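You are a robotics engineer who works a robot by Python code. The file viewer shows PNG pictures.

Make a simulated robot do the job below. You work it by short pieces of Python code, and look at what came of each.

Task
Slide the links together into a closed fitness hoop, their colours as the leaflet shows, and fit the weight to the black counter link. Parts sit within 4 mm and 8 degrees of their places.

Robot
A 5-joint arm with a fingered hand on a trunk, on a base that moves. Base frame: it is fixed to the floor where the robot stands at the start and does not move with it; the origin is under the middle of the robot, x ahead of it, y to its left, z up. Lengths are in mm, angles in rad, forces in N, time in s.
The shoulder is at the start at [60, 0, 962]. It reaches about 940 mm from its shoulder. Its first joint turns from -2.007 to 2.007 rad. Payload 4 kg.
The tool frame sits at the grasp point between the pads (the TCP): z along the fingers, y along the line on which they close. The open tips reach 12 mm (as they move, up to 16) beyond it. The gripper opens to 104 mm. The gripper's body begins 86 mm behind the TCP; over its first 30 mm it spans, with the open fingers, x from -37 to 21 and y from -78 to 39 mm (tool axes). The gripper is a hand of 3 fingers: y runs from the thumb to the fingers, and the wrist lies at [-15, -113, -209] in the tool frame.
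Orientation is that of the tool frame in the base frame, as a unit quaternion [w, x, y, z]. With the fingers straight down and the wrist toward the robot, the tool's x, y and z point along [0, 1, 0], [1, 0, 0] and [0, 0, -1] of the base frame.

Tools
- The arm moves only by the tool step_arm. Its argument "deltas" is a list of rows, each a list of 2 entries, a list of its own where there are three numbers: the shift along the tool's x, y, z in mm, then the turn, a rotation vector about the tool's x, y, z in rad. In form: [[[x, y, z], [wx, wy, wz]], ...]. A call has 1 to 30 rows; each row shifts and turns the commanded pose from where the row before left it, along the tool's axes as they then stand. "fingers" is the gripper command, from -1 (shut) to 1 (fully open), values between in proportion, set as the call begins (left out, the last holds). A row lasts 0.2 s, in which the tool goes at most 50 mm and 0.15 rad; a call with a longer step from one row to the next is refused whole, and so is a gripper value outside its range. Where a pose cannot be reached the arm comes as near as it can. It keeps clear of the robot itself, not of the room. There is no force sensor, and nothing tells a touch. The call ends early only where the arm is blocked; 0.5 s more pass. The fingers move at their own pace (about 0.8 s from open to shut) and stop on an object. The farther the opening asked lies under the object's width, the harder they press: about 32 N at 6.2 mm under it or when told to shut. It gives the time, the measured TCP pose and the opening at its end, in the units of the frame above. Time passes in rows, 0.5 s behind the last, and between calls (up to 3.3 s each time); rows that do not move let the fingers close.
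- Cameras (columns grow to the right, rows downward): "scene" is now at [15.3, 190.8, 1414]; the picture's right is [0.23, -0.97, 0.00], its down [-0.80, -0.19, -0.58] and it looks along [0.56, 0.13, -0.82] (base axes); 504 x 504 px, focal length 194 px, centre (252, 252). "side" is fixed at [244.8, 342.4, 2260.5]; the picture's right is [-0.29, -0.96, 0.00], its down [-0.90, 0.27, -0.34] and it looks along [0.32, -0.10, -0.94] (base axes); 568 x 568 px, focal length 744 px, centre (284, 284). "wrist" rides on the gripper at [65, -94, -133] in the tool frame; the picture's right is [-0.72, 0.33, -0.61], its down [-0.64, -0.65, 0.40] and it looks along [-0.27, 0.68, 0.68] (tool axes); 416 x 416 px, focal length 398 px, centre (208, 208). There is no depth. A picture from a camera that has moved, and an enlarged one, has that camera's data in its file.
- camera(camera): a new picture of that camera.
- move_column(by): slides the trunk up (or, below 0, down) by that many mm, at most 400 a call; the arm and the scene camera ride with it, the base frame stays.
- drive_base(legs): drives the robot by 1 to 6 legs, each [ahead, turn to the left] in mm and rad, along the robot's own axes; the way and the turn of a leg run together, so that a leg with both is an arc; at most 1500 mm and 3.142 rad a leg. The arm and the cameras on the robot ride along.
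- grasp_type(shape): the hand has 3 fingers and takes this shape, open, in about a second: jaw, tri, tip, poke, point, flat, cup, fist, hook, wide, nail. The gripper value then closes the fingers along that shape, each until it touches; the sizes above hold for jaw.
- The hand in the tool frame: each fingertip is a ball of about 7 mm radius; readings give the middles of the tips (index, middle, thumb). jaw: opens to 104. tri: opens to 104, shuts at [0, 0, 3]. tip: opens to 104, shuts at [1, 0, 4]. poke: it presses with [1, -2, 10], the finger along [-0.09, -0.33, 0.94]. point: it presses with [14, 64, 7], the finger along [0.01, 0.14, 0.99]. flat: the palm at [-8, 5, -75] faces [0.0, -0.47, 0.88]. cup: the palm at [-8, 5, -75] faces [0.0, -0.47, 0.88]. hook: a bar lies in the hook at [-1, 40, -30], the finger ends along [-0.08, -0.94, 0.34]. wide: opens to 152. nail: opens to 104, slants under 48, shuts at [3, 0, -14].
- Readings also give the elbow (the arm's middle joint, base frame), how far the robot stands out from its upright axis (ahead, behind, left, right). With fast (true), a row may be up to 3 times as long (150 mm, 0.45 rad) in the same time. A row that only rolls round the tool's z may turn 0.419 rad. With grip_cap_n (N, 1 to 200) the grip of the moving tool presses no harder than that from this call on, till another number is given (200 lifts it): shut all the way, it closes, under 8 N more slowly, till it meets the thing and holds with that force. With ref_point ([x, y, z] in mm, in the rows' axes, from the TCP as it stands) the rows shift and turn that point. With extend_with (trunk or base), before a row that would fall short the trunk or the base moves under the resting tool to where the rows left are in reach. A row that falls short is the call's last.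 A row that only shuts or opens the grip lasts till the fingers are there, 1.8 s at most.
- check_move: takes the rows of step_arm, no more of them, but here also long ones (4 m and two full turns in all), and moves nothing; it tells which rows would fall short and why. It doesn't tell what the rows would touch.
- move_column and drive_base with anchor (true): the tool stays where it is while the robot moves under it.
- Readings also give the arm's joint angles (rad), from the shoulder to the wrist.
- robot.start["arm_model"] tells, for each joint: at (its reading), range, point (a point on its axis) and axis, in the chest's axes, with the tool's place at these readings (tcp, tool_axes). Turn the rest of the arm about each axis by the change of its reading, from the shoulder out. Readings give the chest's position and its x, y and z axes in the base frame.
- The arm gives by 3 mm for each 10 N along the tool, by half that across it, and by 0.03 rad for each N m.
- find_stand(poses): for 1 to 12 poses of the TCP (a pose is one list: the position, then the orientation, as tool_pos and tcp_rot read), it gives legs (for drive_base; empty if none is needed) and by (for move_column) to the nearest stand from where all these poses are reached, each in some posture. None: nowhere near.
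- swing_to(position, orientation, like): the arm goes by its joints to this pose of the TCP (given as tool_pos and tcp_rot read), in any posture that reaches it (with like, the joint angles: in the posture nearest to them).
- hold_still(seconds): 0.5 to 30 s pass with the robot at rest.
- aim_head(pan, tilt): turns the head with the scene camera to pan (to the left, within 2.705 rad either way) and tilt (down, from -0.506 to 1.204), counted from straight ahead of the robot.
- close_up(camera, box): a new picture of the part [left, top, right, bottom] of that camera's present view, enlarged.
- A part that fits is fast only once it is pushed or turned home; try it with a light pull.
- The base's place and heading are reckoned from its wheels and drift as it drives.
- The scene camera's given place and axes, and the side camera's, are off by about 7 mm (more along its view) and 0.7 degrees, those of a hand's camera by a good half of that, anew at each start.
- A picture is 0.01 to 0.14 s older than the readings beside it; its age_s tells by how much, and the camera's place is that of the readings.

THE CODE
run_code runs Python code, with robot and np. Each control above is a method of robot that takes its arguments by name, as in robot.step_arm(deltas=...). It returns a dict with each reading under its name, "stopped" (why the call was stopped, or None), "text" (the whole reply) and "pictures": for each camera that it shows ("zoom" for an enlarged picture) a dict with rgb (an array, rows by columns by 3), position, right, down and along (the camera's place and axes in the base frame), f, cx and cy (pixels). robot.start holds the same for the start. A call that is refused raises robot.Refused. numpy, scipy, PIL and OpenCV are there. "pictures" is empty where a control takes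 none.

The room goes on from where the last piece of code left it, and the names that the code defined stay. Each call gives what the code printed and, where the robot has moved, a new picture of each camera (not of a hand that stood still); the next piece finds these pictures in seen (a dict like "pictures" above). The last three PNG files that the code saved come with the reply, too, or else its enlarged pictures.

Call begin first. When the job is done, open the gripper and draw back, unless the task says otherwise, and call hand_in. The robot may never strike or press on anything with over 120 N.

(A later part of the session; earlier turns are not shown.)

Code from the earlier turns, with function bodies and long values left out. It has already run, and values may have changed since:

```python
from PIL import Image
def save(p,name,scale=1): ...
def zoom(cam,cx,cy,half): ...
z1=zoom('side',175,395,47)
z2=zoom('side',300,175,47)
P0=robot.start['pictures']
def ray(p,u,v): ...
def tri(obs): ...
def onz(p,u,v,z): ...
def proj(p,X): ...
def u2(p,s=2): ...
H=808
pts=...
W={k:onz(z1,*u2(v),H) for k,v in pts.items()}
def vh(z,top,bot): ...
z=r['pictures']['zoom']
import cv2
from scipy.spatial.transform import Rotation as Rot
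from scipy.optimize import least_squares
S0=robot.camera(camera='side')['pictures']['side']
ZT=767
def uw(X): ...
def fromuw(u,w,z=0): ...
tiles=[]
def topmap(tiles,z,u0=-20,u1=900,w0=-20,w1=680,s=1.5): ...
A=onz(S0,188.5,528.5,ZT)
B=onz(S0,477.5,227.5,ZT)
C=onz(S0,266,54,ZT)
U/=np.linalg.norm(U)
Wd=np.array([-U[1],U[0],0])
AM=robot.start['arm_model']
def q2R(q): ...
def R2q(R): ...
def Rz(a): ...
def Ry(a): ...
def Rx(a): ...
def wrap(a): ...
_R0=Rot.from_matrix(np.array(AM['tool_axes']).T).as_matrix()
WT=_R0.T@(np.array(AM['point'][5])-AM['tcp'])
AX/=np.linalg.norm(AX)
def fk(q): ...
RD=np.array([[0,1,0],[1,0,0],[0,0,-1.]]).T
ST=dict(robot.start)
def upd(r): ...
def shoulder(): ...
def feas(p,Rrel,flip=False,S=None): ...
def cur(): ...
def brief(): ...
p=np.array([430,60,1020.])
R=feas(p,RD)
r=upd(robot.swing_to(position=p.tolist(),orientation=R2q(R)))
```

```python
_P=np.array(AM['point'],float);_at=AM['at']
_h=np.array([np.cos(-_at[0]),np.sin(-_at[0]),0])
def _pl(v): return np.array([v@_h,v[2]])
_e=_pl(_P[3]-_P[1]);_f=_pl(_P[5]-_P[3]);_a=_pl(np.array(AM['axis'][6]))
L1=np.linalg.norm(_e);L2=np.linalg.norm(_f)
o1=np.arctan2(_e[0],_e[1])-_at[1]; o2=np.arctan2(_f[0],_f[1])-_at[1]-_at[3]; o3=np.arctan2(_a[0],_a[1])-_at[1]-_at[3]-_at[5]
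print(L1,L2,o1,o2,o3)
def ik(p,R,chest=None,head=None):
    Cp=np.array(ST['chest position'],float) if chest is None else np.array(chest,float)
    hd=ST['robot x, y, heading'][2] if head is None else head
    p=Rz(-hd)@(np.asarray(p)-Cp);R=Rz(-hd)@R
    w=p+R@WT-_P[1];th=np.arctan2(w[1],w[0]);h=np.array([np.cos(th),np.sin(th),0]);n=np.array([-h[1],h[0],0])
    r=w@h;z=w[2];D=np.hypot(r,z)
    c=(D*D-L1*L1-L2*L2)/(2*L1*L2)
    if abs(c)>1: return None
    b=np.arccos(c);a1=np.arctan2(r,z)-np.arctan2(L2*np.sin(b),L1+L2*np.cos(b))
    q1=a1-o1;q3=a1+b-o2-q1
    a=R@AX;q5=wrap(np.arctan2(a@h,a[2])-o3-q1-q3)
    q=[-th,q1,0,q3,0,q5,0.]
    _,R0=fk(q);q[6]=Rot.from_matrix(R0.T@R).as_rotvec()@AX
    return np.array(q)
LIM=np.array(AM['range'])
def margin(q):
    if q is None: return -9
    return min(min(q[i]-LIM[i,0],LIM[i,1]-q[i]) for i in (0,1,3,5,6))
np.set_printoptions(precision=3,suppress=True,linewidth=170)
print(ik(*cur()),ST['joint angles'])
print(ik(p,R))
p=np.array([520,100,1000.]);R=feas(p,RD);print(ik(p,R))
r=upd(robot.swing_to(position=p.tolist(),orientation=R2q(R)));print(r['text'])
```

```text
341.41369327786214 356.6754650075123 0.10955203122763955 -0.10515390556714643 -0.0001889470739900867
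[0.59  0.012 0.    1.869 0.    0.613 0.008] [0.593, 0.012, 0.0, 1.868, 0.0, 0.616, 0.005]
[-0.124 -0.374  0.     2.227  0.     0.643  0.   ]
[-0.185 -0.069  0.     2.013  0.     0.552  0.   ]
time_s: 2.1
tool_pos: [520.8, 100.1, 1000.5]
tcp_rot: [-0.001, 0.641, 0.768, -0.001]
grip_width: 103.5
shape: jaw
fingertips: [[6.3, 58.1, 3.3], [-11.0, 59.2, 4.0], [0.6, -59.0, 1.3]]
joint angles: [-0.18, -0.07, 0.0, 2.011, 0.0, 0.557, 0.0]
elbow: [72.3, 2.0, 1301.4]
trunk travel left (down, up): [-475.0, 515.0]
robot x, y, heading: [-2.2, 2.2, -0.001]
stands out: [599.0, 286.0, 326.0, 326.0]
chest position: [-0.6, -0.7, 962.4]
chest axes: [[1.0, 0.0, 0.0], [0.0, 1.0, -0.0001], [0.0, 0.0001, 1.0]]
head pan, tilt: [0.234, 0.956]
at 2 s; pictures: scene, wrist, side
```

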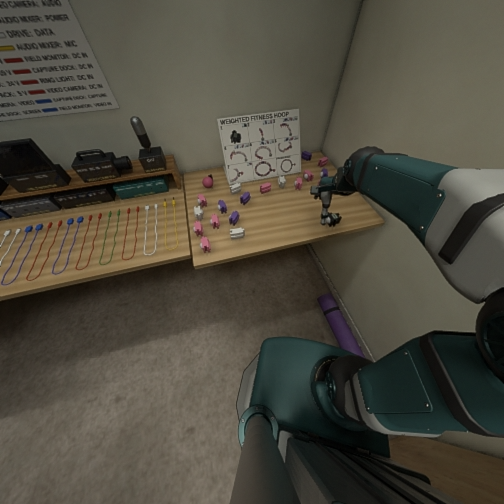

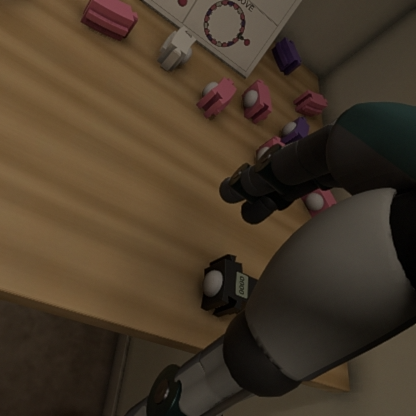

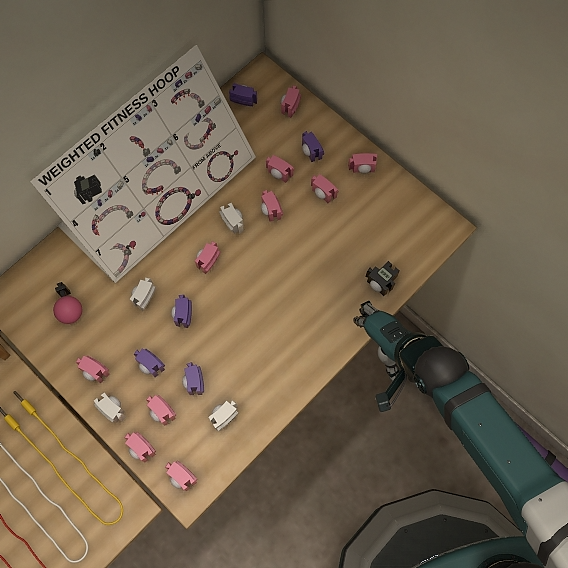

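```python
# tool pose with the roll axis straight down; yaw = azimuth of the tool's y (thumb -> fingers)
TILT=np.arctan2(AX[1],AX[2])
RV=RD@Rx(TILT)
print(RV@AX, RV[:,1])
p=np.array([440,100,1000.]);R=Rz(-1.75)@RV;print(ik(p,R))
p=np.array([470,100,960.]);print(ik(p,R))
r=upd(robot.swing_to(position=p.tolist(),orientation=R2q(R)));brief()
Z0=[[[0,0,0],[0,0,0]]]
def look(cam,X,half,name=None,scale=1.5):
    pic=robot.camera(camera=cam)['pictures'][cam]
    c=proj(pic,X)[0];n=pic['rgb'].shape[0]
    c=np.clip(c,half,n-half)
    z=robot.close_up(camera=cam,box=[float(c[0]-half),float(c[1]-half),float(c[0]+half),float(c[1]+half)])['pictures']['zoom']
    if name: save(z,name,scale)
    return z
for g in (0.5,0,-0.3,-0.5):
    r=upd(robot.step_arm(deltas=Z0,fingers=g));print(g,ST['grip_width'],ST['fingertips'])
z=look('scene',p+[0,0,50],42,'a.png',2)
```

```text
[-0. -0. -1.] [ 0.799  0.    -0.602]
[-0.19  -0.063  0.     1.931  0.     1.274  1.939]
[-0.176  0.05   0.     1.922  0.     1.169  1.924]
t 4.6 pos [469.0, 99.6, 960.8] uw [421.213 -79.049] grip 103.5 q [-0.173, 0.045, 0.0, 1.925, 0.0, 1.169, 1.929] stop None
0.5 76.3 [[5.9, 44.6, 3.9], [-11.1, 45.4, 4.4], [0.1, -45.0, 3.3]]
0 52.2 [[5.5, 32.9, 4.3], [-11.7, 34.6, 3.8], [0.3, -34.0, 3.1]]
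-0.3 36.6 [[6.2, 24.3, 4.4], [-10.6, 24.6, 3.5], [-1.0, -25.2, 3.3]]
-0.5 25.2 [[6.5, 14.1, 2.3], [-10.6, 16.7, 2.7], [1.0, -11.1, 0.6]]
at 9 s; pictures: scene, wrist, side, a.png
```

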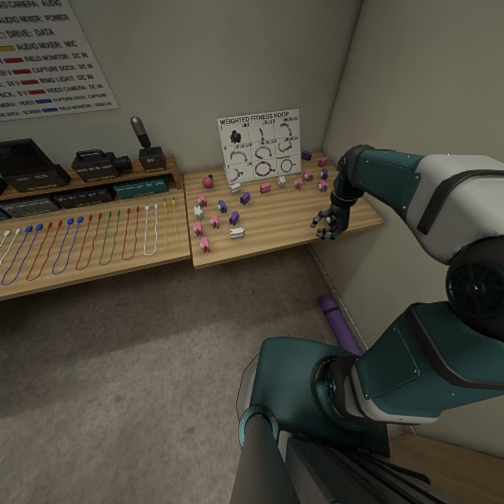

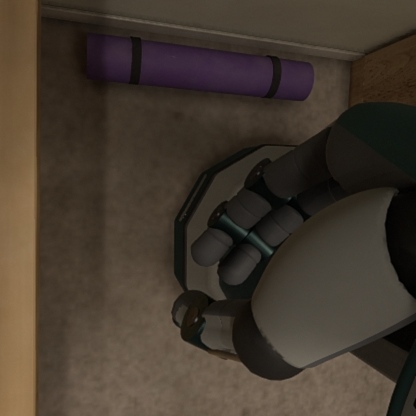

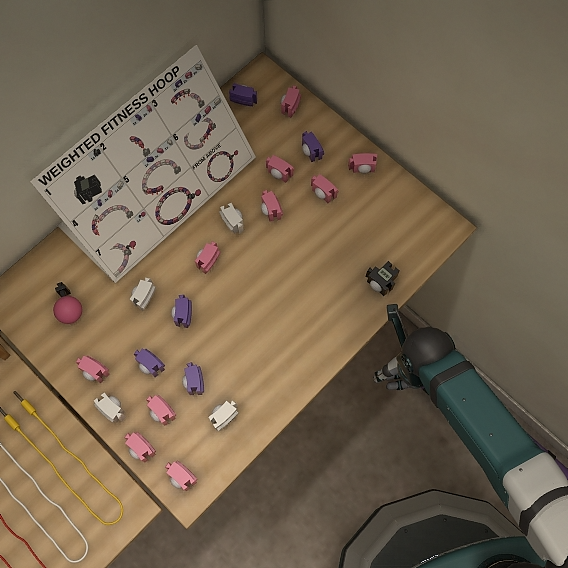

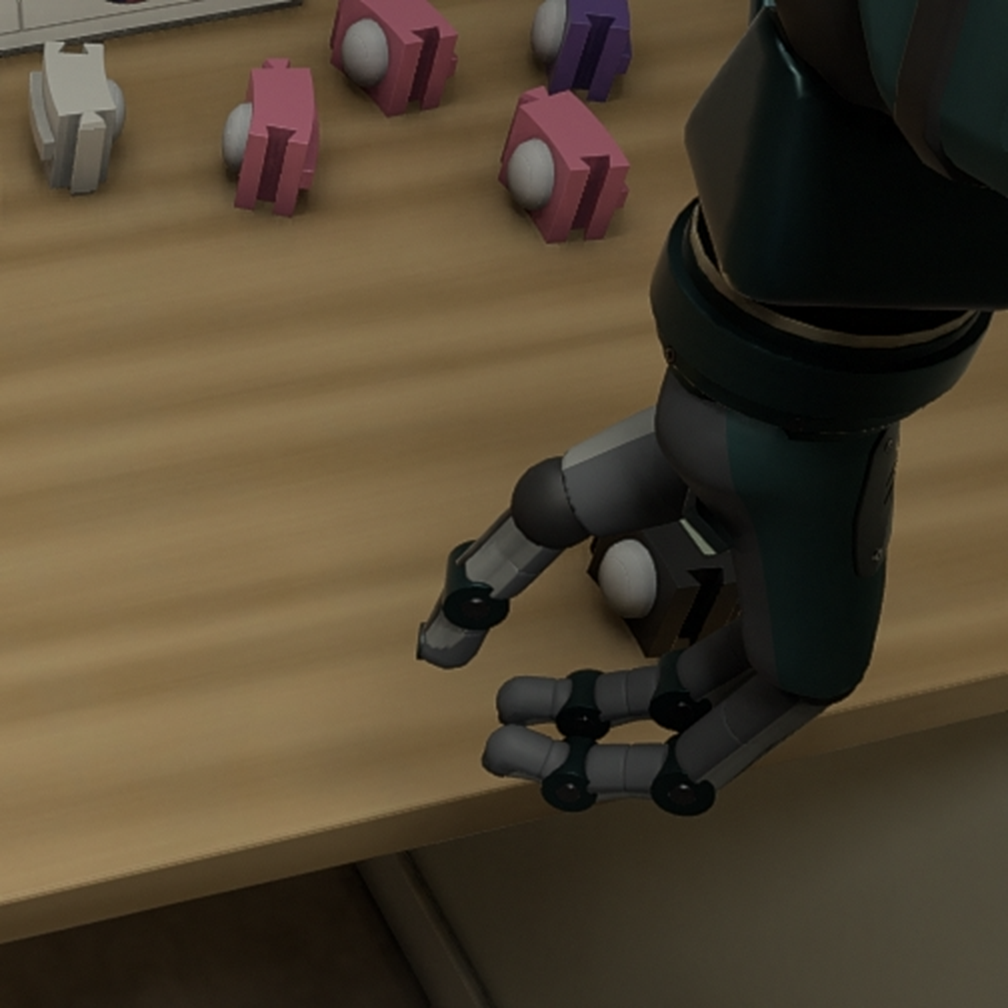

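```python
r=upd(robot.hold_still(seconds=1));print(ST['grip_width'],ST['fingertips'])
for sh in ('jaw','tri','tip','nail'):
    r=upd(robot.grasp_type(shape=sh));print(sh,ST['grip_width'],ST['fingertips'])
    for g in (0.3,0,-0.2,-0.35,-0.5,-0.65,-1):
        r=upd(robot.step_arm(deltas=Z0*3,fingers=g));print(' ',g,ST['grip_width'],ST['fingertips'])
        if g==-0.35 and sh!='jaw': z=look('scene',p+[0,0,20],25,sh+'.png',1.3)
r=upd(robot.grasp_type(shape='jaw'))
```

```text
27.0 [[6.4, 20.2, 4.3], [-11.0, 19.3, 3.6], [0.0, -21.3, 3.0]]
jaw 97.0 [[5.8, 57.0, 3.1], [-10.5, 58.8, 3.6], [0.0, -59.2, 1.9]]
  0.3 67.6 [[5.7, 41.5, 4.7], [-10.5, 40.2, 4.2], [0.5, -41.5, 3.2]]
  0 51.0 [[5.3, 33.3, 3.5], [-10.7, 32.9, 4.7], [-0.2, -34.7, 3.5]]
  -0.2 38.8 [[6.5, 28.1, 4.8], [-11.5, 28.3, 4.5], [-0.1, -27.9, 2.2]]
  -0.35 31.8 [[6.0, 23.7, 4.4], [-10.6, 23.3, 5.3], [-0.2, -25.0, 3.7]]
  -0.5 26.0 [[5.6, 19.9, 4.4], [-11.4, 20.1, 3.8], [0.1, -21.0, 3.0]]
  -0.65 17.6 [[6.2, 16.2, 4.0], [-11.1, 16.0, 4.2], [-0.3, -17.1, 3.1]]
  -1 0.1 [[7.0, -0.8, 1.2], [-11.1, 0.7, 2.0], [-1.8, 3.4, -0.2]]
tri 97.8 [[8.5, 53.9, 5.0], [-8.7, 52.6, 6.0], [0.4, -51.7, 3.9]]
  0.3 69.2 [[7.4, 41.2, 3.6], [-8.8, 39.8, 4.4], [-0.4, -41.1, 3.2]]
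  0 52.1 [[7.9, 33.1, 4.0], [-9.1, 33.3, 4.3], [0.4, -34.4, 3.0]]
  -0.2 42.0 [[6.9, 28.4, 3.9], [-8.5, 27.2, 3.4], [-0.6, -28.2, 3.7]]
  -0.35 31.7 [[10.3, 23.5, 3.3], [-9.6, 24.4, 4.1], [0.1, -23.6, 2.5]]
  -0.5 24.7 [[8.2, 19.8, 3.6], [-8.6, 19.1, 2.7], [-0.5, -20.6, 3.1]]
  -0.65 14.9 [[8.8, 15.3, 4.1], [-8.8, 14.5, 3.9], [0.0, -13.8, 1.7]]
  -1 0.1 [[7.7, 0.5, 3.8], [-9.4, 0.9, 2.4], [-0.2, -1.0, 1.1]]
tip 92.4 [[1.2, 55.7, 2.6], [-9.2, -5.3, -44.9], [-0.9, -52.4, 3.9]]
  0.3 69.1 [[0.0, 40.8, 3.8], [-9.0, -3.5, -46.1], [0.8, -42.1, 2.8]]
  0 51.0 [[-0.6, 33.9, 4.2], [-9.0, -3.5, -46.1], [-0.1, -34.4, 2.7]]
  -0.2 37.3 [[-0.1, 27.4, 3.6], [-9.0, -3.5, -46.1], [0.1, -28.1, 2.5]]
  -0.35 33.2 [[0.2, 23.6, 4.1], [-9.0, -3.5, -46.1], [0.5, -25.1, 3.1]]
  -0.5 22.9 [[0.5, 20.0, 3.8], [-9.0, -3.5, -46.1], [-0.1, -20.5, 2.4]]
  -0.65 16.3 [[-0.1, 15.5, 4.4], [-9.0, -3.5, -46.1], [-0.3, -16.4, 2.5]]
  -1 0.0 [[1.6, 2.8, 4.2], [-8.8, -4.0, -53.7], [-2.6, -5.1, 3.6]]
nail 92.4 [[0.3, 51.9, 4.3], [-9.4, -4.0, -49.0], [-2.5, -55.5, 2.6]]
  0.3 68.9 [[0.0, 38.6, 0.9], [-9.0, -4.5, -48.7], [0.1, -39.4, 1.6]]
  0 52.6 [[-0.1, 33.5, -10.9], [-9.0, -3.9, -47.3], [-0.8, -34.3, -12.0]]
  -0.2 41.4 [[0.8, 28.4, -12.6], [-9.0, -3.9, -47.3], [0.8, -28.5, -15.1]]
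  -0.35 33.2 [[2.1, 23.6, -13.5], [-9.0, -3.9, -47.3], [2.1, -24.4, -14.7]]
  -0.5 25.7 [[1.9, 19.8, -13.9], [-9.0, -3.9, -47.3], [2.4, -20.0, -15.5]]
  -0.65 18.0 [[1.0, 16.5, -13.4], [-9.0, -3.9, -47.3], [3.1, -16.6, -15.2]]
  -1 0.1 [[4.0, 2.1, -14.0], [-9.4, -4.5, -49.8], [3.4, -6.4, -14.8]]
at 51 s; pictures: scene, wrist, side, tri.png, tip.png, nail.png
```

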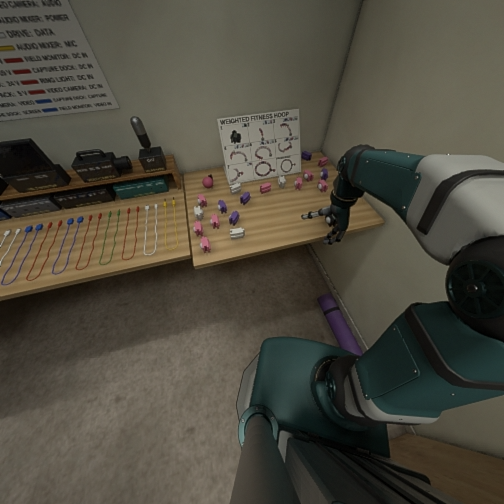

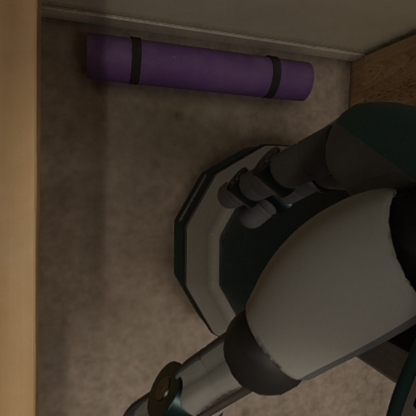

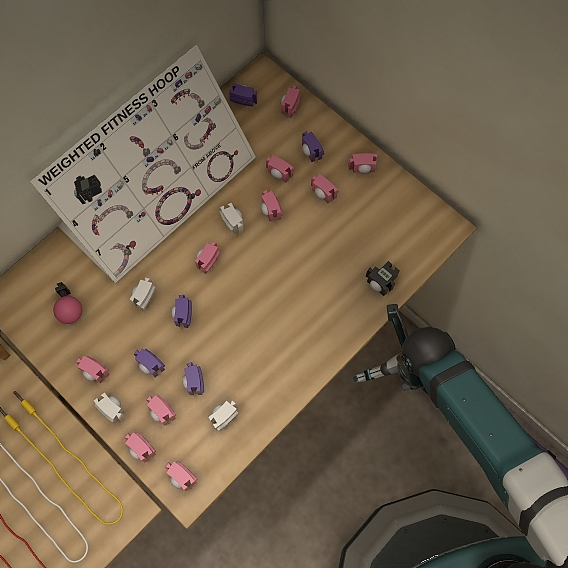

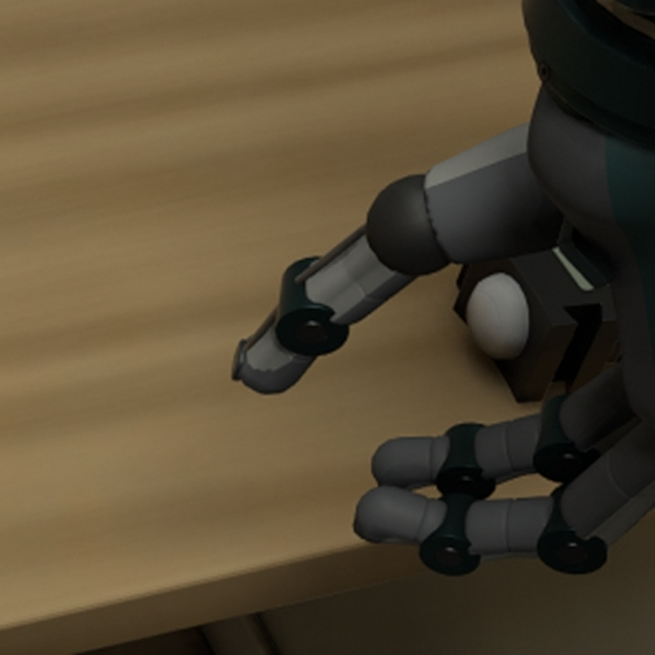

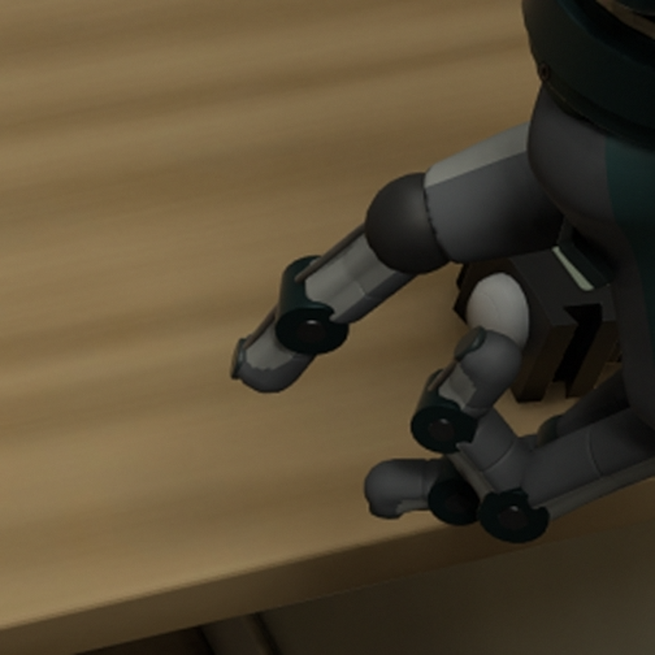

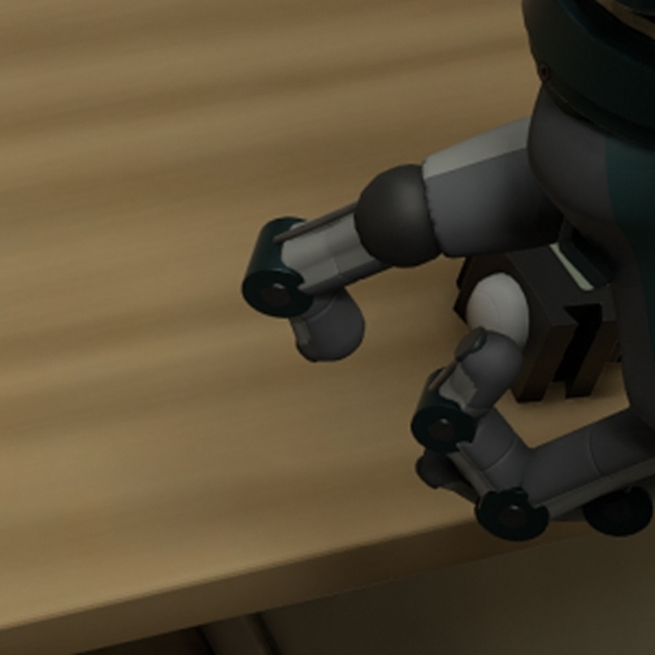

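```python
r=upd(robot.grasp_type(shape='tri'))
p=np.array([500,60,960.]);R=feas(p,RD);print(ik(p,R))
r=upd(robot.swing_to(position=p.tolist(),orientation=R2q(R)))
r=upd(robot.move_column(by=150));brief()
r=upd(robot.drive_base(legs=[[125,0],[0,0.508],[100,0]]));print(r['text']);print(uw(ST['chest position']),uw(shoulder()))
r=upd(robot.aim_head(pan=-0.35,tilt=1.0))
```

```text
[-0.104 -0.107  0.     2.17   0.     0.433  0.   ]
t 56.6 pos [500.4, 60.4, 1109.7] uw [470.736 -70.675] grip 98.0 q [-0.101, -0.11, 0.0, 2.171, 0.0, 0.433, 0.0] stop None
time_s: 60.6
tool_pos: [624.6, 335.0, 1109.4]
tcp_rot: [0.0, 0.469, 0.883, 0.0]
grip_width: 98.0
shape: tri
fingertips: [[8.3, 56.7, 4.1], [-9.8, 59.0, 4.2], [-0.8, -59.5, 1.9]]
joint angles: [-0.103, -0.11, 0.0, 2.169, 0.0, 0.436, 0.0]
elbow: [265.7, 74.2, 1454.1]
trunk travel left (down, up): [-625.0, 365.0]
robot x, y, heading: [210.9, 48.0, 0.489]
stands out: [577.0, 286.0, 326.0, 326.0]
chest position: [211.5, 47.0, 1112.7]
chest axes: [[0.8814, 0.4724, 0.0004], [-0.4724, 0.8814, -0.0001], [-0.0004, -0.0001, 1.0]]
head pan, tilt: [0.234, 0.956]
[ 341.948 -329.628] [ 342.9   -269.635]
at 62 s; pictures: scene, wrist, side
```

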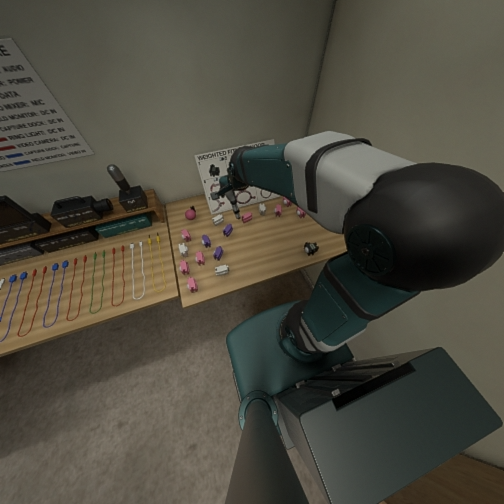

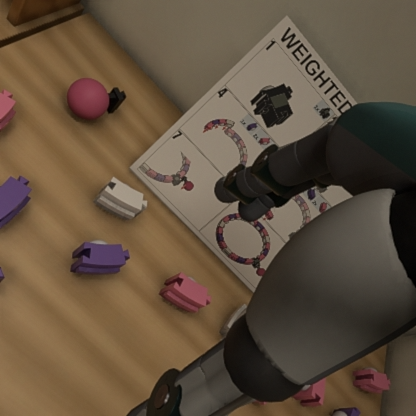

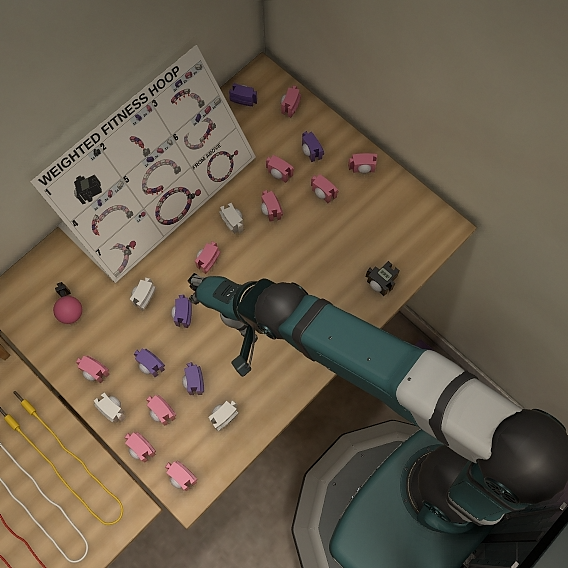

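```python
CMD=[None,None]
def swing(p,R):
    q=ik(p,R); assert margin(q)>0.02,('ik',q)
    r=upd(robot.swing_to(position=[float(x) for x in p],orientation=R2q(R),like=[float(x) for x in q])); CMD[0]=np.array(p,float);CMD[1]=R.copy(); return r
def rows_for(poses,p0=None,R0=None):
    p0=CMD[0] if p0 is None else p0;R0=CMD[1] if R0 is None else R0
    rows=[]
    for p,R in poses:
        rows.append([[float(x) for x in R0.T@(p-p0)],[float(x) for x in Rot.from_matrix(R0.T@R).as_rotvec()]]);p0,R0=p,R
    return rows
def run_poses(poses,**kw):
    for i in range(0,len(poses),30):
        ch=poses[i:i+30]
        r=upd(robot.step_arm(deltas=rows_for(ch),**kw)); CMD[0]=np.array(ch[-1][0],float);CMD[1]=ch[-1][1].copy()
        if r['stopped'] or 'short' in r['text']:
            print('!!',r['text']); raise RuntimeError('stopped')
    return r
def err():
    p,R=cur(); return p-CMD[0], np.degrees(Rot.from_matrix(R@CMD[1].T).as_rotvec())
def jpath(p,R,step=35,rstep=0.12):
    """straight line for the TCP, roll-axis pitch and roll interpolated: always in reach of 5 joints"""
    def par(p,R):
        q=ik(p,R); return q[1]+q[3]+q[5],q[6]
    a0,r0=par(*CMD);a1,r1=par(p,R);S=shoulder()
    def pose(s):
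        pp=CMD[0]+(p-CMD[0])*s
        _,R1=fk([0,0,0,0,0,a0+(a1-a0)*s,r0+(r1-r0)*s])
        lat=-(R1@WT)[1];d=pp[:2]-S[:2]
        return pp,Rz(np.arctan2(d[1],d[0])-np.arcsin(lat/np.linalg.norm(d)))@R1
    n=max(1,int(np.ceil(np.linalg.norm(p-CMD[0])/step)))
    while True:
        ps=[pose(s) for s in np.linspace(0,1,n+1)[1:]];ps[-1]=(np.array(p,float),R)
        if max(np.linalg.norm(r[1]) for r in rows_for(ps))<=rstep: break
        n+=1
    for pp,RR in ps: assert margin(ik(pp,RR))>0.01,('ik',ik(pp,RR))
    return ps
def go(p,R,step=35,rstep=0.12,settle=1,**kw):
    ps=jpath(np.array(p,float),R,step,rstep); return run_poses(ps+[ps[-1]]*settle,**kw)
p=fromuw(430,270,900);R=feas(p,RD);print(ik(p,R))
r=swing(p,R);print(err())
p=fromuw(440,320,860);R=feas(p,RD)
r=go(p,R);print(err());print(r['text']);print(r['pictures'].keys())
```

```text
[ 0.169  0.539  0.     2.02   0.    -0.063  0.   ]
(array([0.534, 1.03 , 0.5  ]), array([-0.026,  0.16 ,  0.047]))
(array([ 0.882, -2.148,  1.1  ]), array([-0.119,  0.227,  0.094]))
time_s: 67.2
tool_pos: [827.7, 275.1, 861.1]
tcp_rot: [-0.001, 0.585, 0.811, -0.002]
grip_width: 98.0
shape: tri
fingertips: [[8.3, 56.7, 4.1], [-9.8, 59.0, 4.2], [-0.8, -59.5, 1.9]]
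joint angles: [0.173, 0.719, 0.0, 1.819, 0.0, -0.04, -0.002]
elbow: [505.6, 153.6, 1341.0]
joints allow a turn about the tool's z of: [0.0, 0.0]
trunk travel left (down, up): [-625.0, 365.0]
robot x, y, heading: [210.8, 48.0, 0.489]
stands out: [725.0, 286.0, 326.0, 326.0]
chest position: [211.6, 47.0, 1112.8]
chest axes: [[0.8814, 0.4724, 0.0002], [-0.4724, 0.8814, -0.0001], [-0.0002, -0.0001, 1.0]]
head pan, tilt: [-0.349, 1.0]
dict_keys([])
at 67 s; pictures: scene, wrist, side
```

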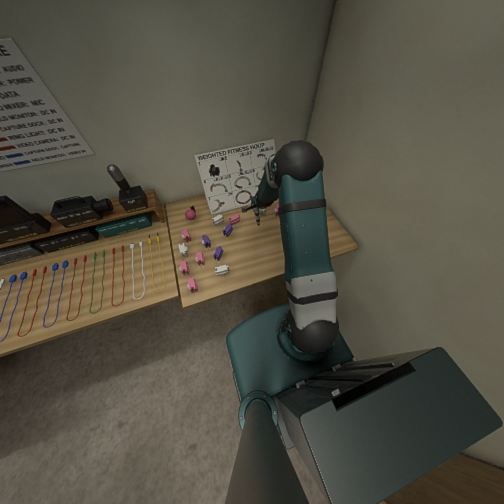

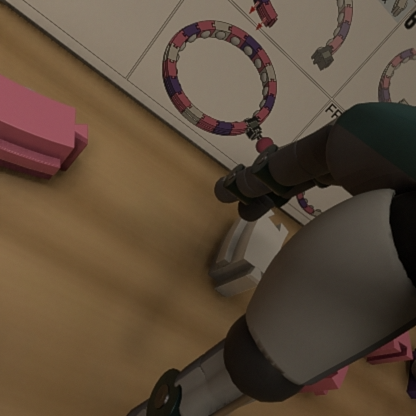

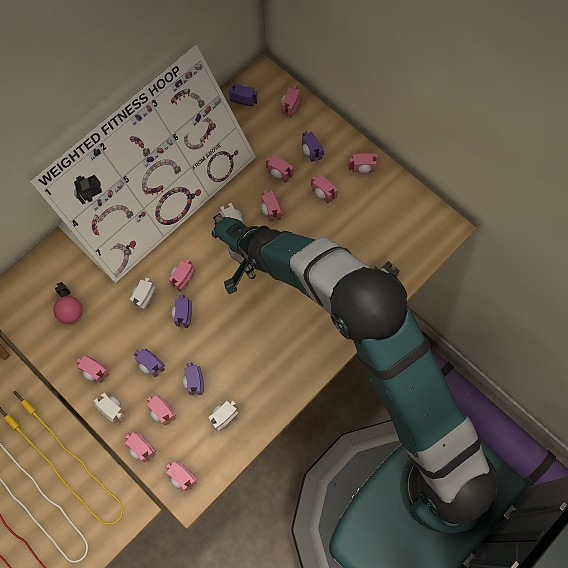

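```python
zw=robot.close_up(camera='wrist',box=[0,40,180,220])['pictures']['zoom'];save(zw,'b.png',2)
print({k:v for k,v in zw.items() if k!='rgb'})
p=fromuw(470,250,900);R=feas(p,RD);r=go(p,R);print(err())
p=fromuw(620,60,950);R=feas(p,RD);r=go(p,R);print(err())
def gettiles():
    S=robot.camera(camera='side')['pictures']['side']
    return [S]+[robot.close_up(camera='side',box=[bx[0],bx[1],bx[0]+250,bx[1]+250])['pictures']['zoom'] for bx in [(20,270),(20,40),(250,40),(250,270)]]
tiles0=[S0]+tiles
tiles1=gettiles()
m0=topmap(tiles0,ZT+38);m1=topmap(tiles1,ZT+38)
Image.fromarray((m0*0.4+m1*0.6).astype(np.uint8)).save('a.png')
```

```text
{'position': array([714.9, 308.2, 993.9]), 'right': array([ 0.536, -0.579,  0.614]), 'down': array([-0.418, -0.814, -0.403]), 'along': array([ 0.734, -0.041, -0.678]), 'f': 921.1, 'cx': 480.7, 'cy': 388.3, 'age_s': 0.04}
(array([-0.143,  0.007,  0.6  ]), array([ 0.019, -0.161, -0.1  ]))
(array([ 0.128,  0.075, -0.5  ]), array([0.179, 0.143, 0.047]))
at 74 s; pictures: scene, wrist, side, b.png, a.png
```

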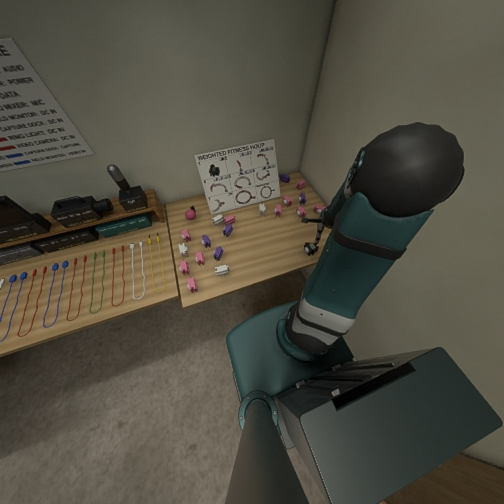

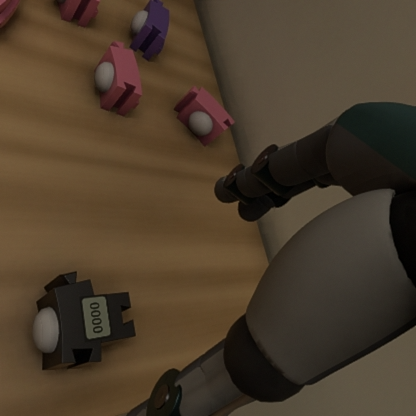

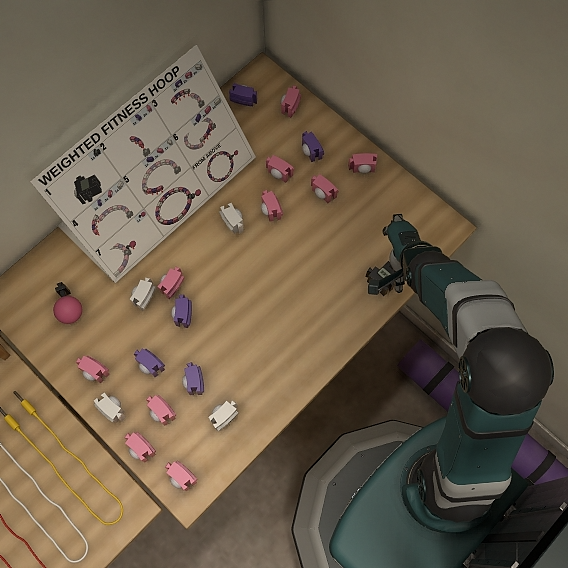

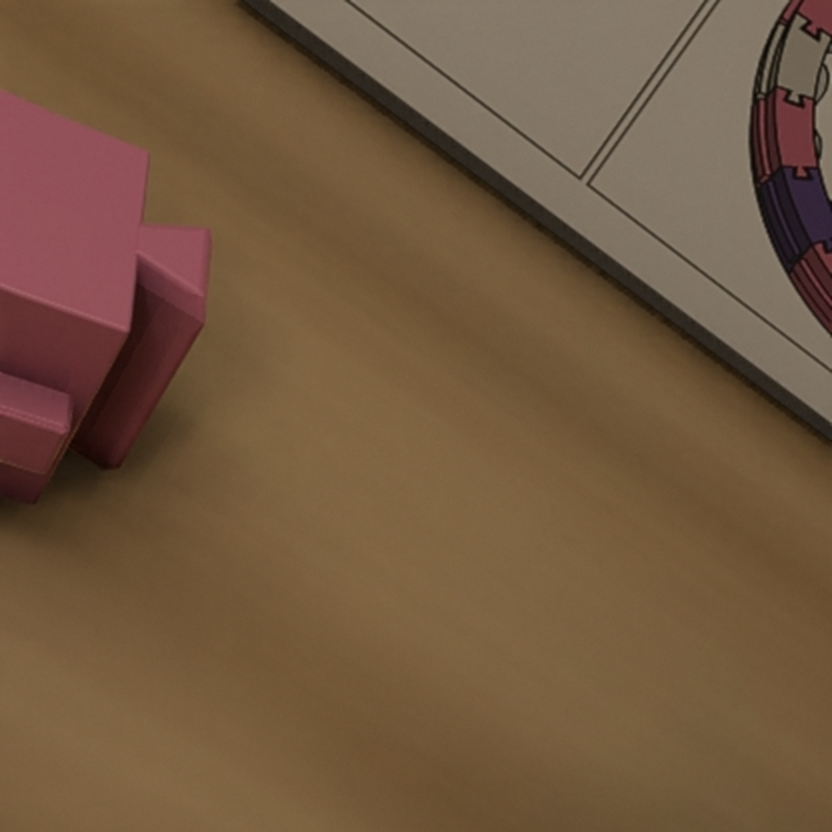

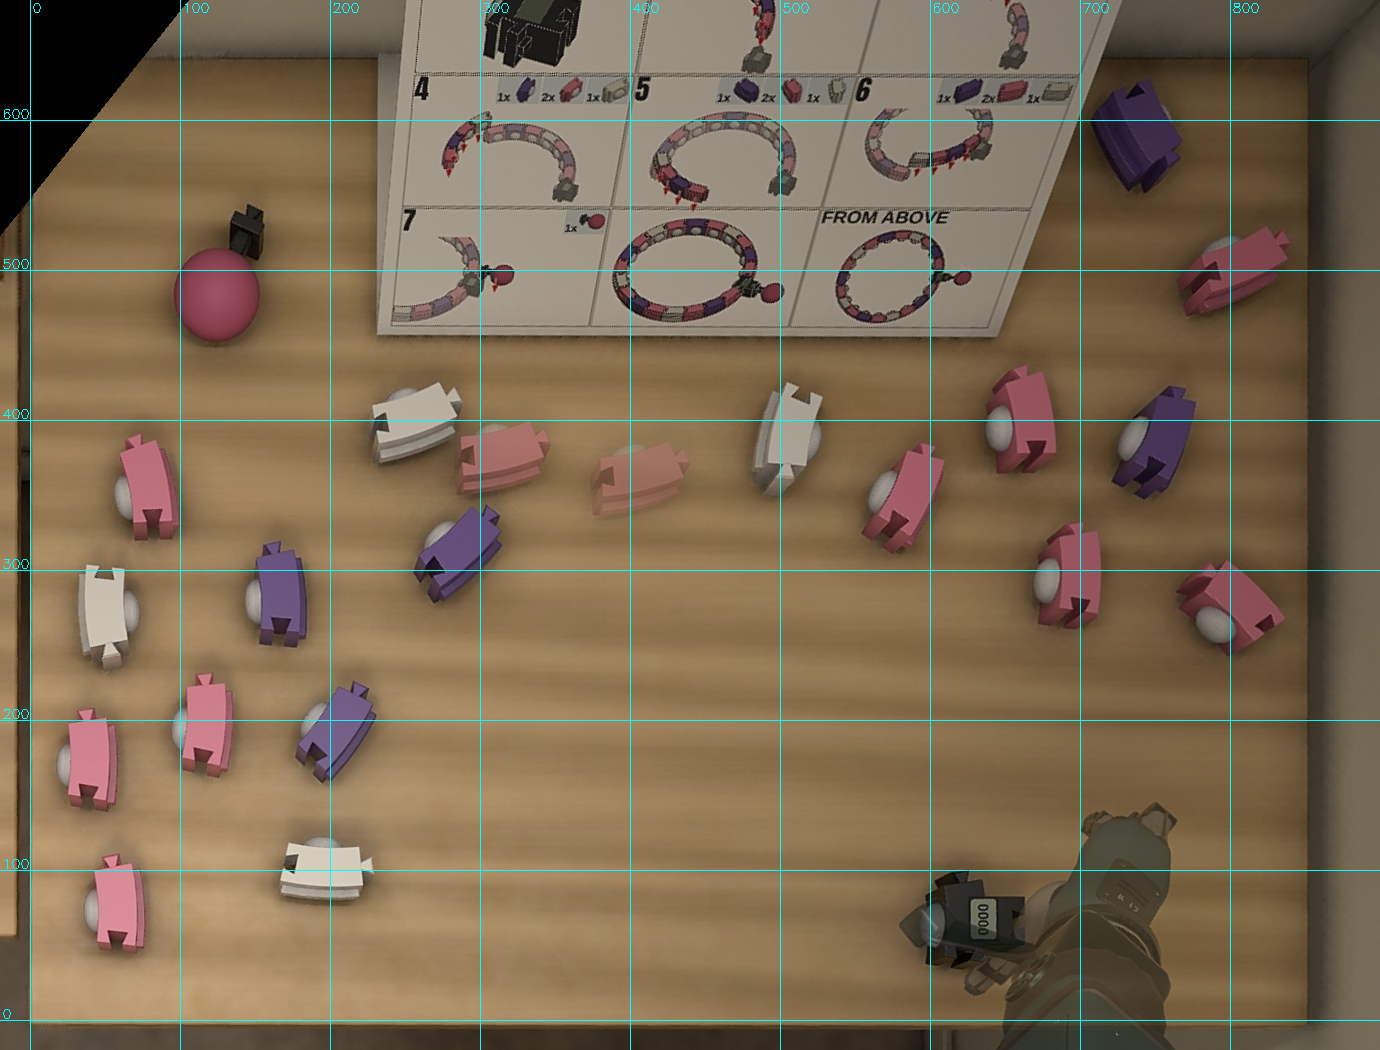

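```python
G=dict(Rm=165.,T=26.,H=37.5,g=0.8,wm=8.8,wb=14.,Ls=9.,wn=6.,wh=12.4,Lt=8.,ch=1.3,chz=2.5,rz0=14.,rz1=24.,rp=5.,rg=1.5)
AL=np.radians(9)
def endpt(G,sg,dr,s):
    a=sg*AL; r=G['Rm']+dr
    return np.array([-G['Rm']+r*np.cos(a)-s*np.sin(a), r*np.sin(a)+s*np.cos(a)])
def arc(G,dr,gap,n=6):
    r=G['Rm']+dr; a=AL-gap/r
    t=np.linspace(-a,a,n+1); return [np.array([-G['Rm']+r*np.cos(x),r*np.sin(x)]) for x in t]
def outline(G,black=False):
    T=G['T']/2;g=G['g']/2
    out=arc(G,T,g);inn=arc(G,-T,g)[::-1]
    if black:
        bw=G['bw']/2;x0=out[3][0]-bw**2/(2*(G['Rm']+T));bx=G['bx']
        out=[out[0],np.array([x0,-bw]),np.array([bx,-bw]),np.array([bx,-G['wm']/2]),np.array([bx-G['bLs'],-G['wb']/2]),np.array([bx-G['bLs'],G['wb']/2]),np.array([bx,G['wm']/2]),np.array([bx,bw]),np.array([x0,bw]),out[-1]]
    sock=[endpt(G,-1,-G['wm']/2,g),endpt(G,-1,-G['wb']/2,G['Ls']),endpt(G,-1,G['wb']/2,G['Ls']),endpt(G,-1,G['wm']/2,g)]
    return np.array(out+inn+sock)
def tailpoly(G,ins=0):
    g=G['g']/2;k=(G['wh']-G['wn'])/2/(G['Lt']+g);i2=ins*np.hypot(1,k)
    return np.array([endpt(G,1,G['wn']/2-i2,-g),endpt(G,1,G['wh']/2-i2-k*ins,G['Lt']-ins),endpt(G,1,-G['wh']/2+i2+k*ins,G['Lt']-ins),endpt(G,1,-G['wn']/2+i2,-g)])
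def prism_edges(poly,z0,z1,tag,skip=(),top=True,bot=True):
    """edges (a,b,n1,n2,tag) of a CCW prism"""
    E=[];n=len(poly);N=[]
    for i in range(n):
        d=poly[(i+1)%n]-poly[i];d=d/np.linalg.norm(d);N.append(np.array([d[1],-d[0],0]))
    up=np.array([0,0,1.])
    for i in range(n):
        a,b=poly[i],poly[(i+1)%n]
        if i not in skip:
            if top: E.append((np.r_[a,z1],np.r_[b,z1],N[i],up,tag+'top'))
            if bot: E.append((np.r_[a,z0],np.r_[b,z0],N[i],-up,tag+'bot'))
        if i in skip or (i-1)%n in skip: continue
        cr=np.cross(N[i-1],N[i])[2]
        if cr>0.3: E.append((np.r_[a,z0],np.r_[a,z1],N[i-1],N[i],tag+'ver'))
    return E
def model(G,kind='link'):
    if kind=='weight': return weight_model(G)
    H=G['H'];o=outline(G,kind=='black');tp=tailpoly(G)
    E=prism_edges(o,0,H,'b')
    # the tail end's top edge is broken where the tail joins
    j=(9 if kind=='black' else 6)
    E2=[]
    for e in E:
        if np.allclose(e[0][:2],o[j]) and np.allclose(e[1][:2],o[j+1]):
            z=e[0][2];E2+= [(e[0],np.r_[tp[0],z])+e[2:],(np.r_[tp[3],z],e[1])+e[2:]]
        else: E2.append(e)
    E=E2+prism_edges(tp,G['chz'],H-G['chz'],'t',skip=(3,),bot=False)
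    PR=[(o,0,H),(tp,0.5,H-G['chz'])]
    if kind=='link':
        T=G['T']/2;rp=np.array(arc(G,T+G['rp'],G['rg'])+arc(G,T,G['rg'])[::-1])
        E+=prism_edges(rp,G['rz0'],G['rz1'],'r',skip=range(7,13));PR.append((rp,G['rz0'],G['rz1']))
    EL=[(np.array([-G['T']/2-1,0,H/2]),np.array([10.,17,15]))]
    return E,PR,EL
def samples(G,kind,counts=None,ds=1.2):
    E,PR,EL=model(G,kind)
    if counts is None: counts=[max(2,int(np.linalg.norm(e[1]-e[0])/ds)) for e in E]
    P=[];Tn=[];N1=[];N2=[];tg=[]
    for e,c in zip(E,counts):
        L=np.linalg.norm(e[1]-e[0]);s=(np.arange(c)+0.5)/c
        m=min(0.25,0.5/L);s=m+(1-2*m)*s
        P.append(e[0]+s[:,None]*(e[1]-e[0]));Tn.append(np.tile((e[1]-e[0])/L,(c,1)));N1.append(np.tile(e[2],(c,1)));N2.append(np.tile(e[3],(c,1)));tg+=[e[4]]*c
    return dict(P=np.vstack(P),T=np.vstack(Tn),N1=np.vstack(N1),N2=np.vstack(N2),tag=np.array(tg),PR=PR,EL=EL,counts=counts,kind=kind)
from matplotlib.path import Path as MPath
def occluded(M,O,Cc):
    """points O (object frame) hidden from camera Cc by the object M"""
    D=Cc-O;occ=np.zeros(len(O),bool)
    for poly,z0,z1 in M['PR']:
        a=poly;e=np.roll(poly,-1,0)-poly
        den=D[:,None,0]*e[None,:,1]-D[:,None,1]*e[None,:,0];den=np.where(abs(den)<1e-9,1e-9,den)
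        w=a[None]-O[:,None,:2]
        t=(w[...,0]*e[None,:,1]-w[...,1]*e[None,:,0])/den;s=(w[...,0]*D[:,None,1]-w[...,1]*D[:,None,0])/den
        z=O[:,None,2]+t*D[:,None,2]
        occ|=((t>0)&(t<1)&(s>=0)&(s<=1)&(z>z0)&(z<z1)).any(1)
        t=(z1-O[:,2])/D[:,2];occ|=(t>0)&(t<1)&MPath(poly).contains_points(O[:,:2]+t[:,None]*D[:,:2])
    for c,ax in M['EL']:
        o=(O-c)/ax;d=D/ax;t=np.clip(-(o*d).sum(1)/(d*d).sum(1),0,1);occ|=np.linalg.norm(o+t[:,None]*d,axis=1)<1
    return occ
def visible(M,p,R,cam,others=()):
    Cc=R.T@(np.array(cam['position'])-p);D=Cc-M['P'];D/=np.linalg.norm(D,axis=1)[:,None]
    d1=(D*M['N1']).sum(1);d2=(D*M['N2']).sum(1)
    v=(np.maximum(d1,d2)>0.12)
    O=M['P']+0.15*(M['N1']+M['N2'])
    v&=~occluded(M,O,Cc)
    for M2,p2,R2 in others:
        v&=~occluded(M2,((O@R.T+p)-p2)@R2,R2.T@(np.array(cam['position'])-p2))
    return v
def prep(cam,sig=0.8):
    if 'flt' not in cam: cam['flt']=cv2.GaussianBlur(np.sqrt(cam['rgb'].astype(np.float32)+8)*16,(0,0),sig)
    return cam['flt']
def search(cam,X,Tn,L,mask=None):
    im=prep(cam);q=proj(cam,X);t=proj(cam,X+0.1*Tn)-q;tl=np.linalg.norm(t,axis=1);t/=tl[:,None]+1e-12;n=np.stack([-t[:,1],t[:,0]],1)
    s=np.arange(-L-1,L+1.01,0.5);acc=0
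    for k in (-1.5,0,1.5):
        c=(q[:,None]+s[None,:,None]*n[:,None]+k*t[:,None]-0.5).astype(np.float32)
        acc=acc+cv2.remap(im,c[...,0],c[...,1],cv2.INTER_CUBIC,borderMode=cv2.BORDER_REPLICATE)/3
    g=np.linalg.norm(acc[:,2:]-acc[:,:-2],axis=2);s=s[1:-1]
    pk=np.zeros_like(g);pk[:,1:-1]=np.where((g[:,1:-1]>=g[:,2:])&(g[:,1:-1]>g[:,:-2]),g[:,1:-1],0)
    sc=np.sqrt(pk)*np.exp(-0.5*(s/(0.7*L))**2)*(pk>2.0);i=np.clip(sc.argmax(1),1,len(s)-2);r=np.arange(len(q))
    a,b,c=g[r,i-1],g[r,i],g[r,i+1];off=s[i]+0.5*np.clip(0.5*(a-c)/(a-2*b+c-1e-9),-1,1)
    h,w=im.shape[:2];inside=(q[:,0]>3)&(q[:,1]>3)&(q[:,0]<w-3)&(q[:,1]<h-3)
    if mask is not None: inside&=~mask(cam,q)
    ok=(sc.max(1)>0)&inside
    return q+off[:,None]*n,n,np.clip(b/10,0.2,1),ok,inside
def pose_apply(x,p,R,dof):
    if dof==3: return p+[x[0],x[1],0],Rz(x[2]/30)@R
    if dof==4: return p+[x[0],x[1],x[3]],Rz(x[2]/30)@R
    c=np.array([0,0,19.]);R2=Rot.from_rotvec(np.array(x[3:6])/30).as_matrix()@R
    return p+x[:3]+R@c-R2@c,R2
def fit(M,p,R,cams,dof=3,Ls=(3,1.5,0.8,0.5),others=(),mask=None,tags=None):
    p=np.array(p,float)
    for Lmm in Ls:
      for rep in range(2):
        obs=[];tot=0
        for cam in cams:
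            sc=cam['f']/((p-cam['position'])@cam['along'])
            v=visible(M,p,R,cam,others)
            if tags is not None: v&=np.isin(M['tag'],tags)
            if v.sum()<3: continue
            Pm=M['P'][v];q,n,w,ok,ins=search(cam,Pm@R.T+p,M['T'][v]@R.T,max(2.0,Lmm*sc),mask);tot+=ins.sum()
            obs.append((cam,Pm[ok],q[ok],n[ok],w[ok],sc))
        def res(x,wt=True):
            p2,R2=pose_apply(x,p,R,dof)
            return np.concatenate([((proj(c,Pm@R2.T+p2)-q)*n).sum(1)/sc*(np.sqrt(w) if wt else 1) for c,Pm,q,n,w,sc in obs]+([0.02*x] if wt else []))
        s=least_squares(res,np.zeros(dof),loss='cauchy',f_scale=max(0.12,Lmm/5),max_nfev=15)
        e=res(s.x,False);p,R=pose_apply(s.x,p,R,dof)
    return p,R,dict(inl=float((abs(e)<0.3).sum()/max(tot,1)),n=int(tot),mad=float(np.median(abs(e))) if len(e) else 9)
def overlay(cam,items,scale=2,name=None,others=True):
    im=cv2.resize(np.clip(cam['rgb']*1.25,0,255).astype(np.uint8),None,fx=scale,fy=scale,interpolation=cv2.INTER_CUBIC)
    for i,(M,p,R) in enumerate(items):
        v=visible(M,p,R,cam,[o for j,o in enumerate(items) if j!=i] if others else ())
        for q in proj(cam,M['P'][v]@R.T+p)*scale-0.5:
            if abs(q).max()<5000: cv2.circle(im,(int(round(q[0]*8)),int(round(q[1]*8))),8,[(0,255,0),(0,255,255),(255,255,0)][i%3],-1,cv2.LINE_AA,3)
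    if name: Image.fromarray(im).save(name)
    return im
ML=samples(G,'link');print(len(ML['P']))
HU=np.arctan2(U[1],U[0])
# name: (u,w, direction of the outward normal from +u in degrees)
init={'P1':(313,375,-78),'P2':(585,352,-25),'P3':(663,405,10),'P4':(695,300,-3),'P5':(805,282,45),'P6':(800,507,-58),'P7':(79,362,12),'P8':(117,200,-3),'P9':(39,176,2),'P10':(57,80,2),
'V1':(287,314,-47),'V2':(166,288,3),'V3':(205,194,-33),'V4':(755,390,-22),'V5':(743,596,-145),'W1':(511,392,167),'W2':(255,405,-70),'W3':(195,104,-92),'W4':(51,274,-176)}
PS={}
for k,(u,w,a) in init.items():
    best=None
    for da in (-6,0,6):
        f=fit(ML,fromuw(u,w,ZT),Rz(HU+np.radians(a+da)),tiles1[1:],Ls=(6,4,2.5,1.5))
        if best is None or f[2]['inl']>best[2]['inl']: best=f
    PS[k]=best[:2];print(k,uw(best[0]),np.degrees(wrap(np.arctan2(best[1][1,0],best[1][0,0])-HU)).round(1),best[2])
overlay(tiles1[1],[(ML,*PS[k]) for k in PS],2,'a.png',False);overlay(tiles1[3],[(ML,*PS[k]) for k in PS],2,'b.png',False);
```

```text
Traceback (most recent call last):
  File "code14", line 63, in <module>
    from matplotlib.path import Path as MPath
ModuleNotFoundError: No module named 'matplotlib'
at 74 s; pictures: none, as the robot has not moved
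```

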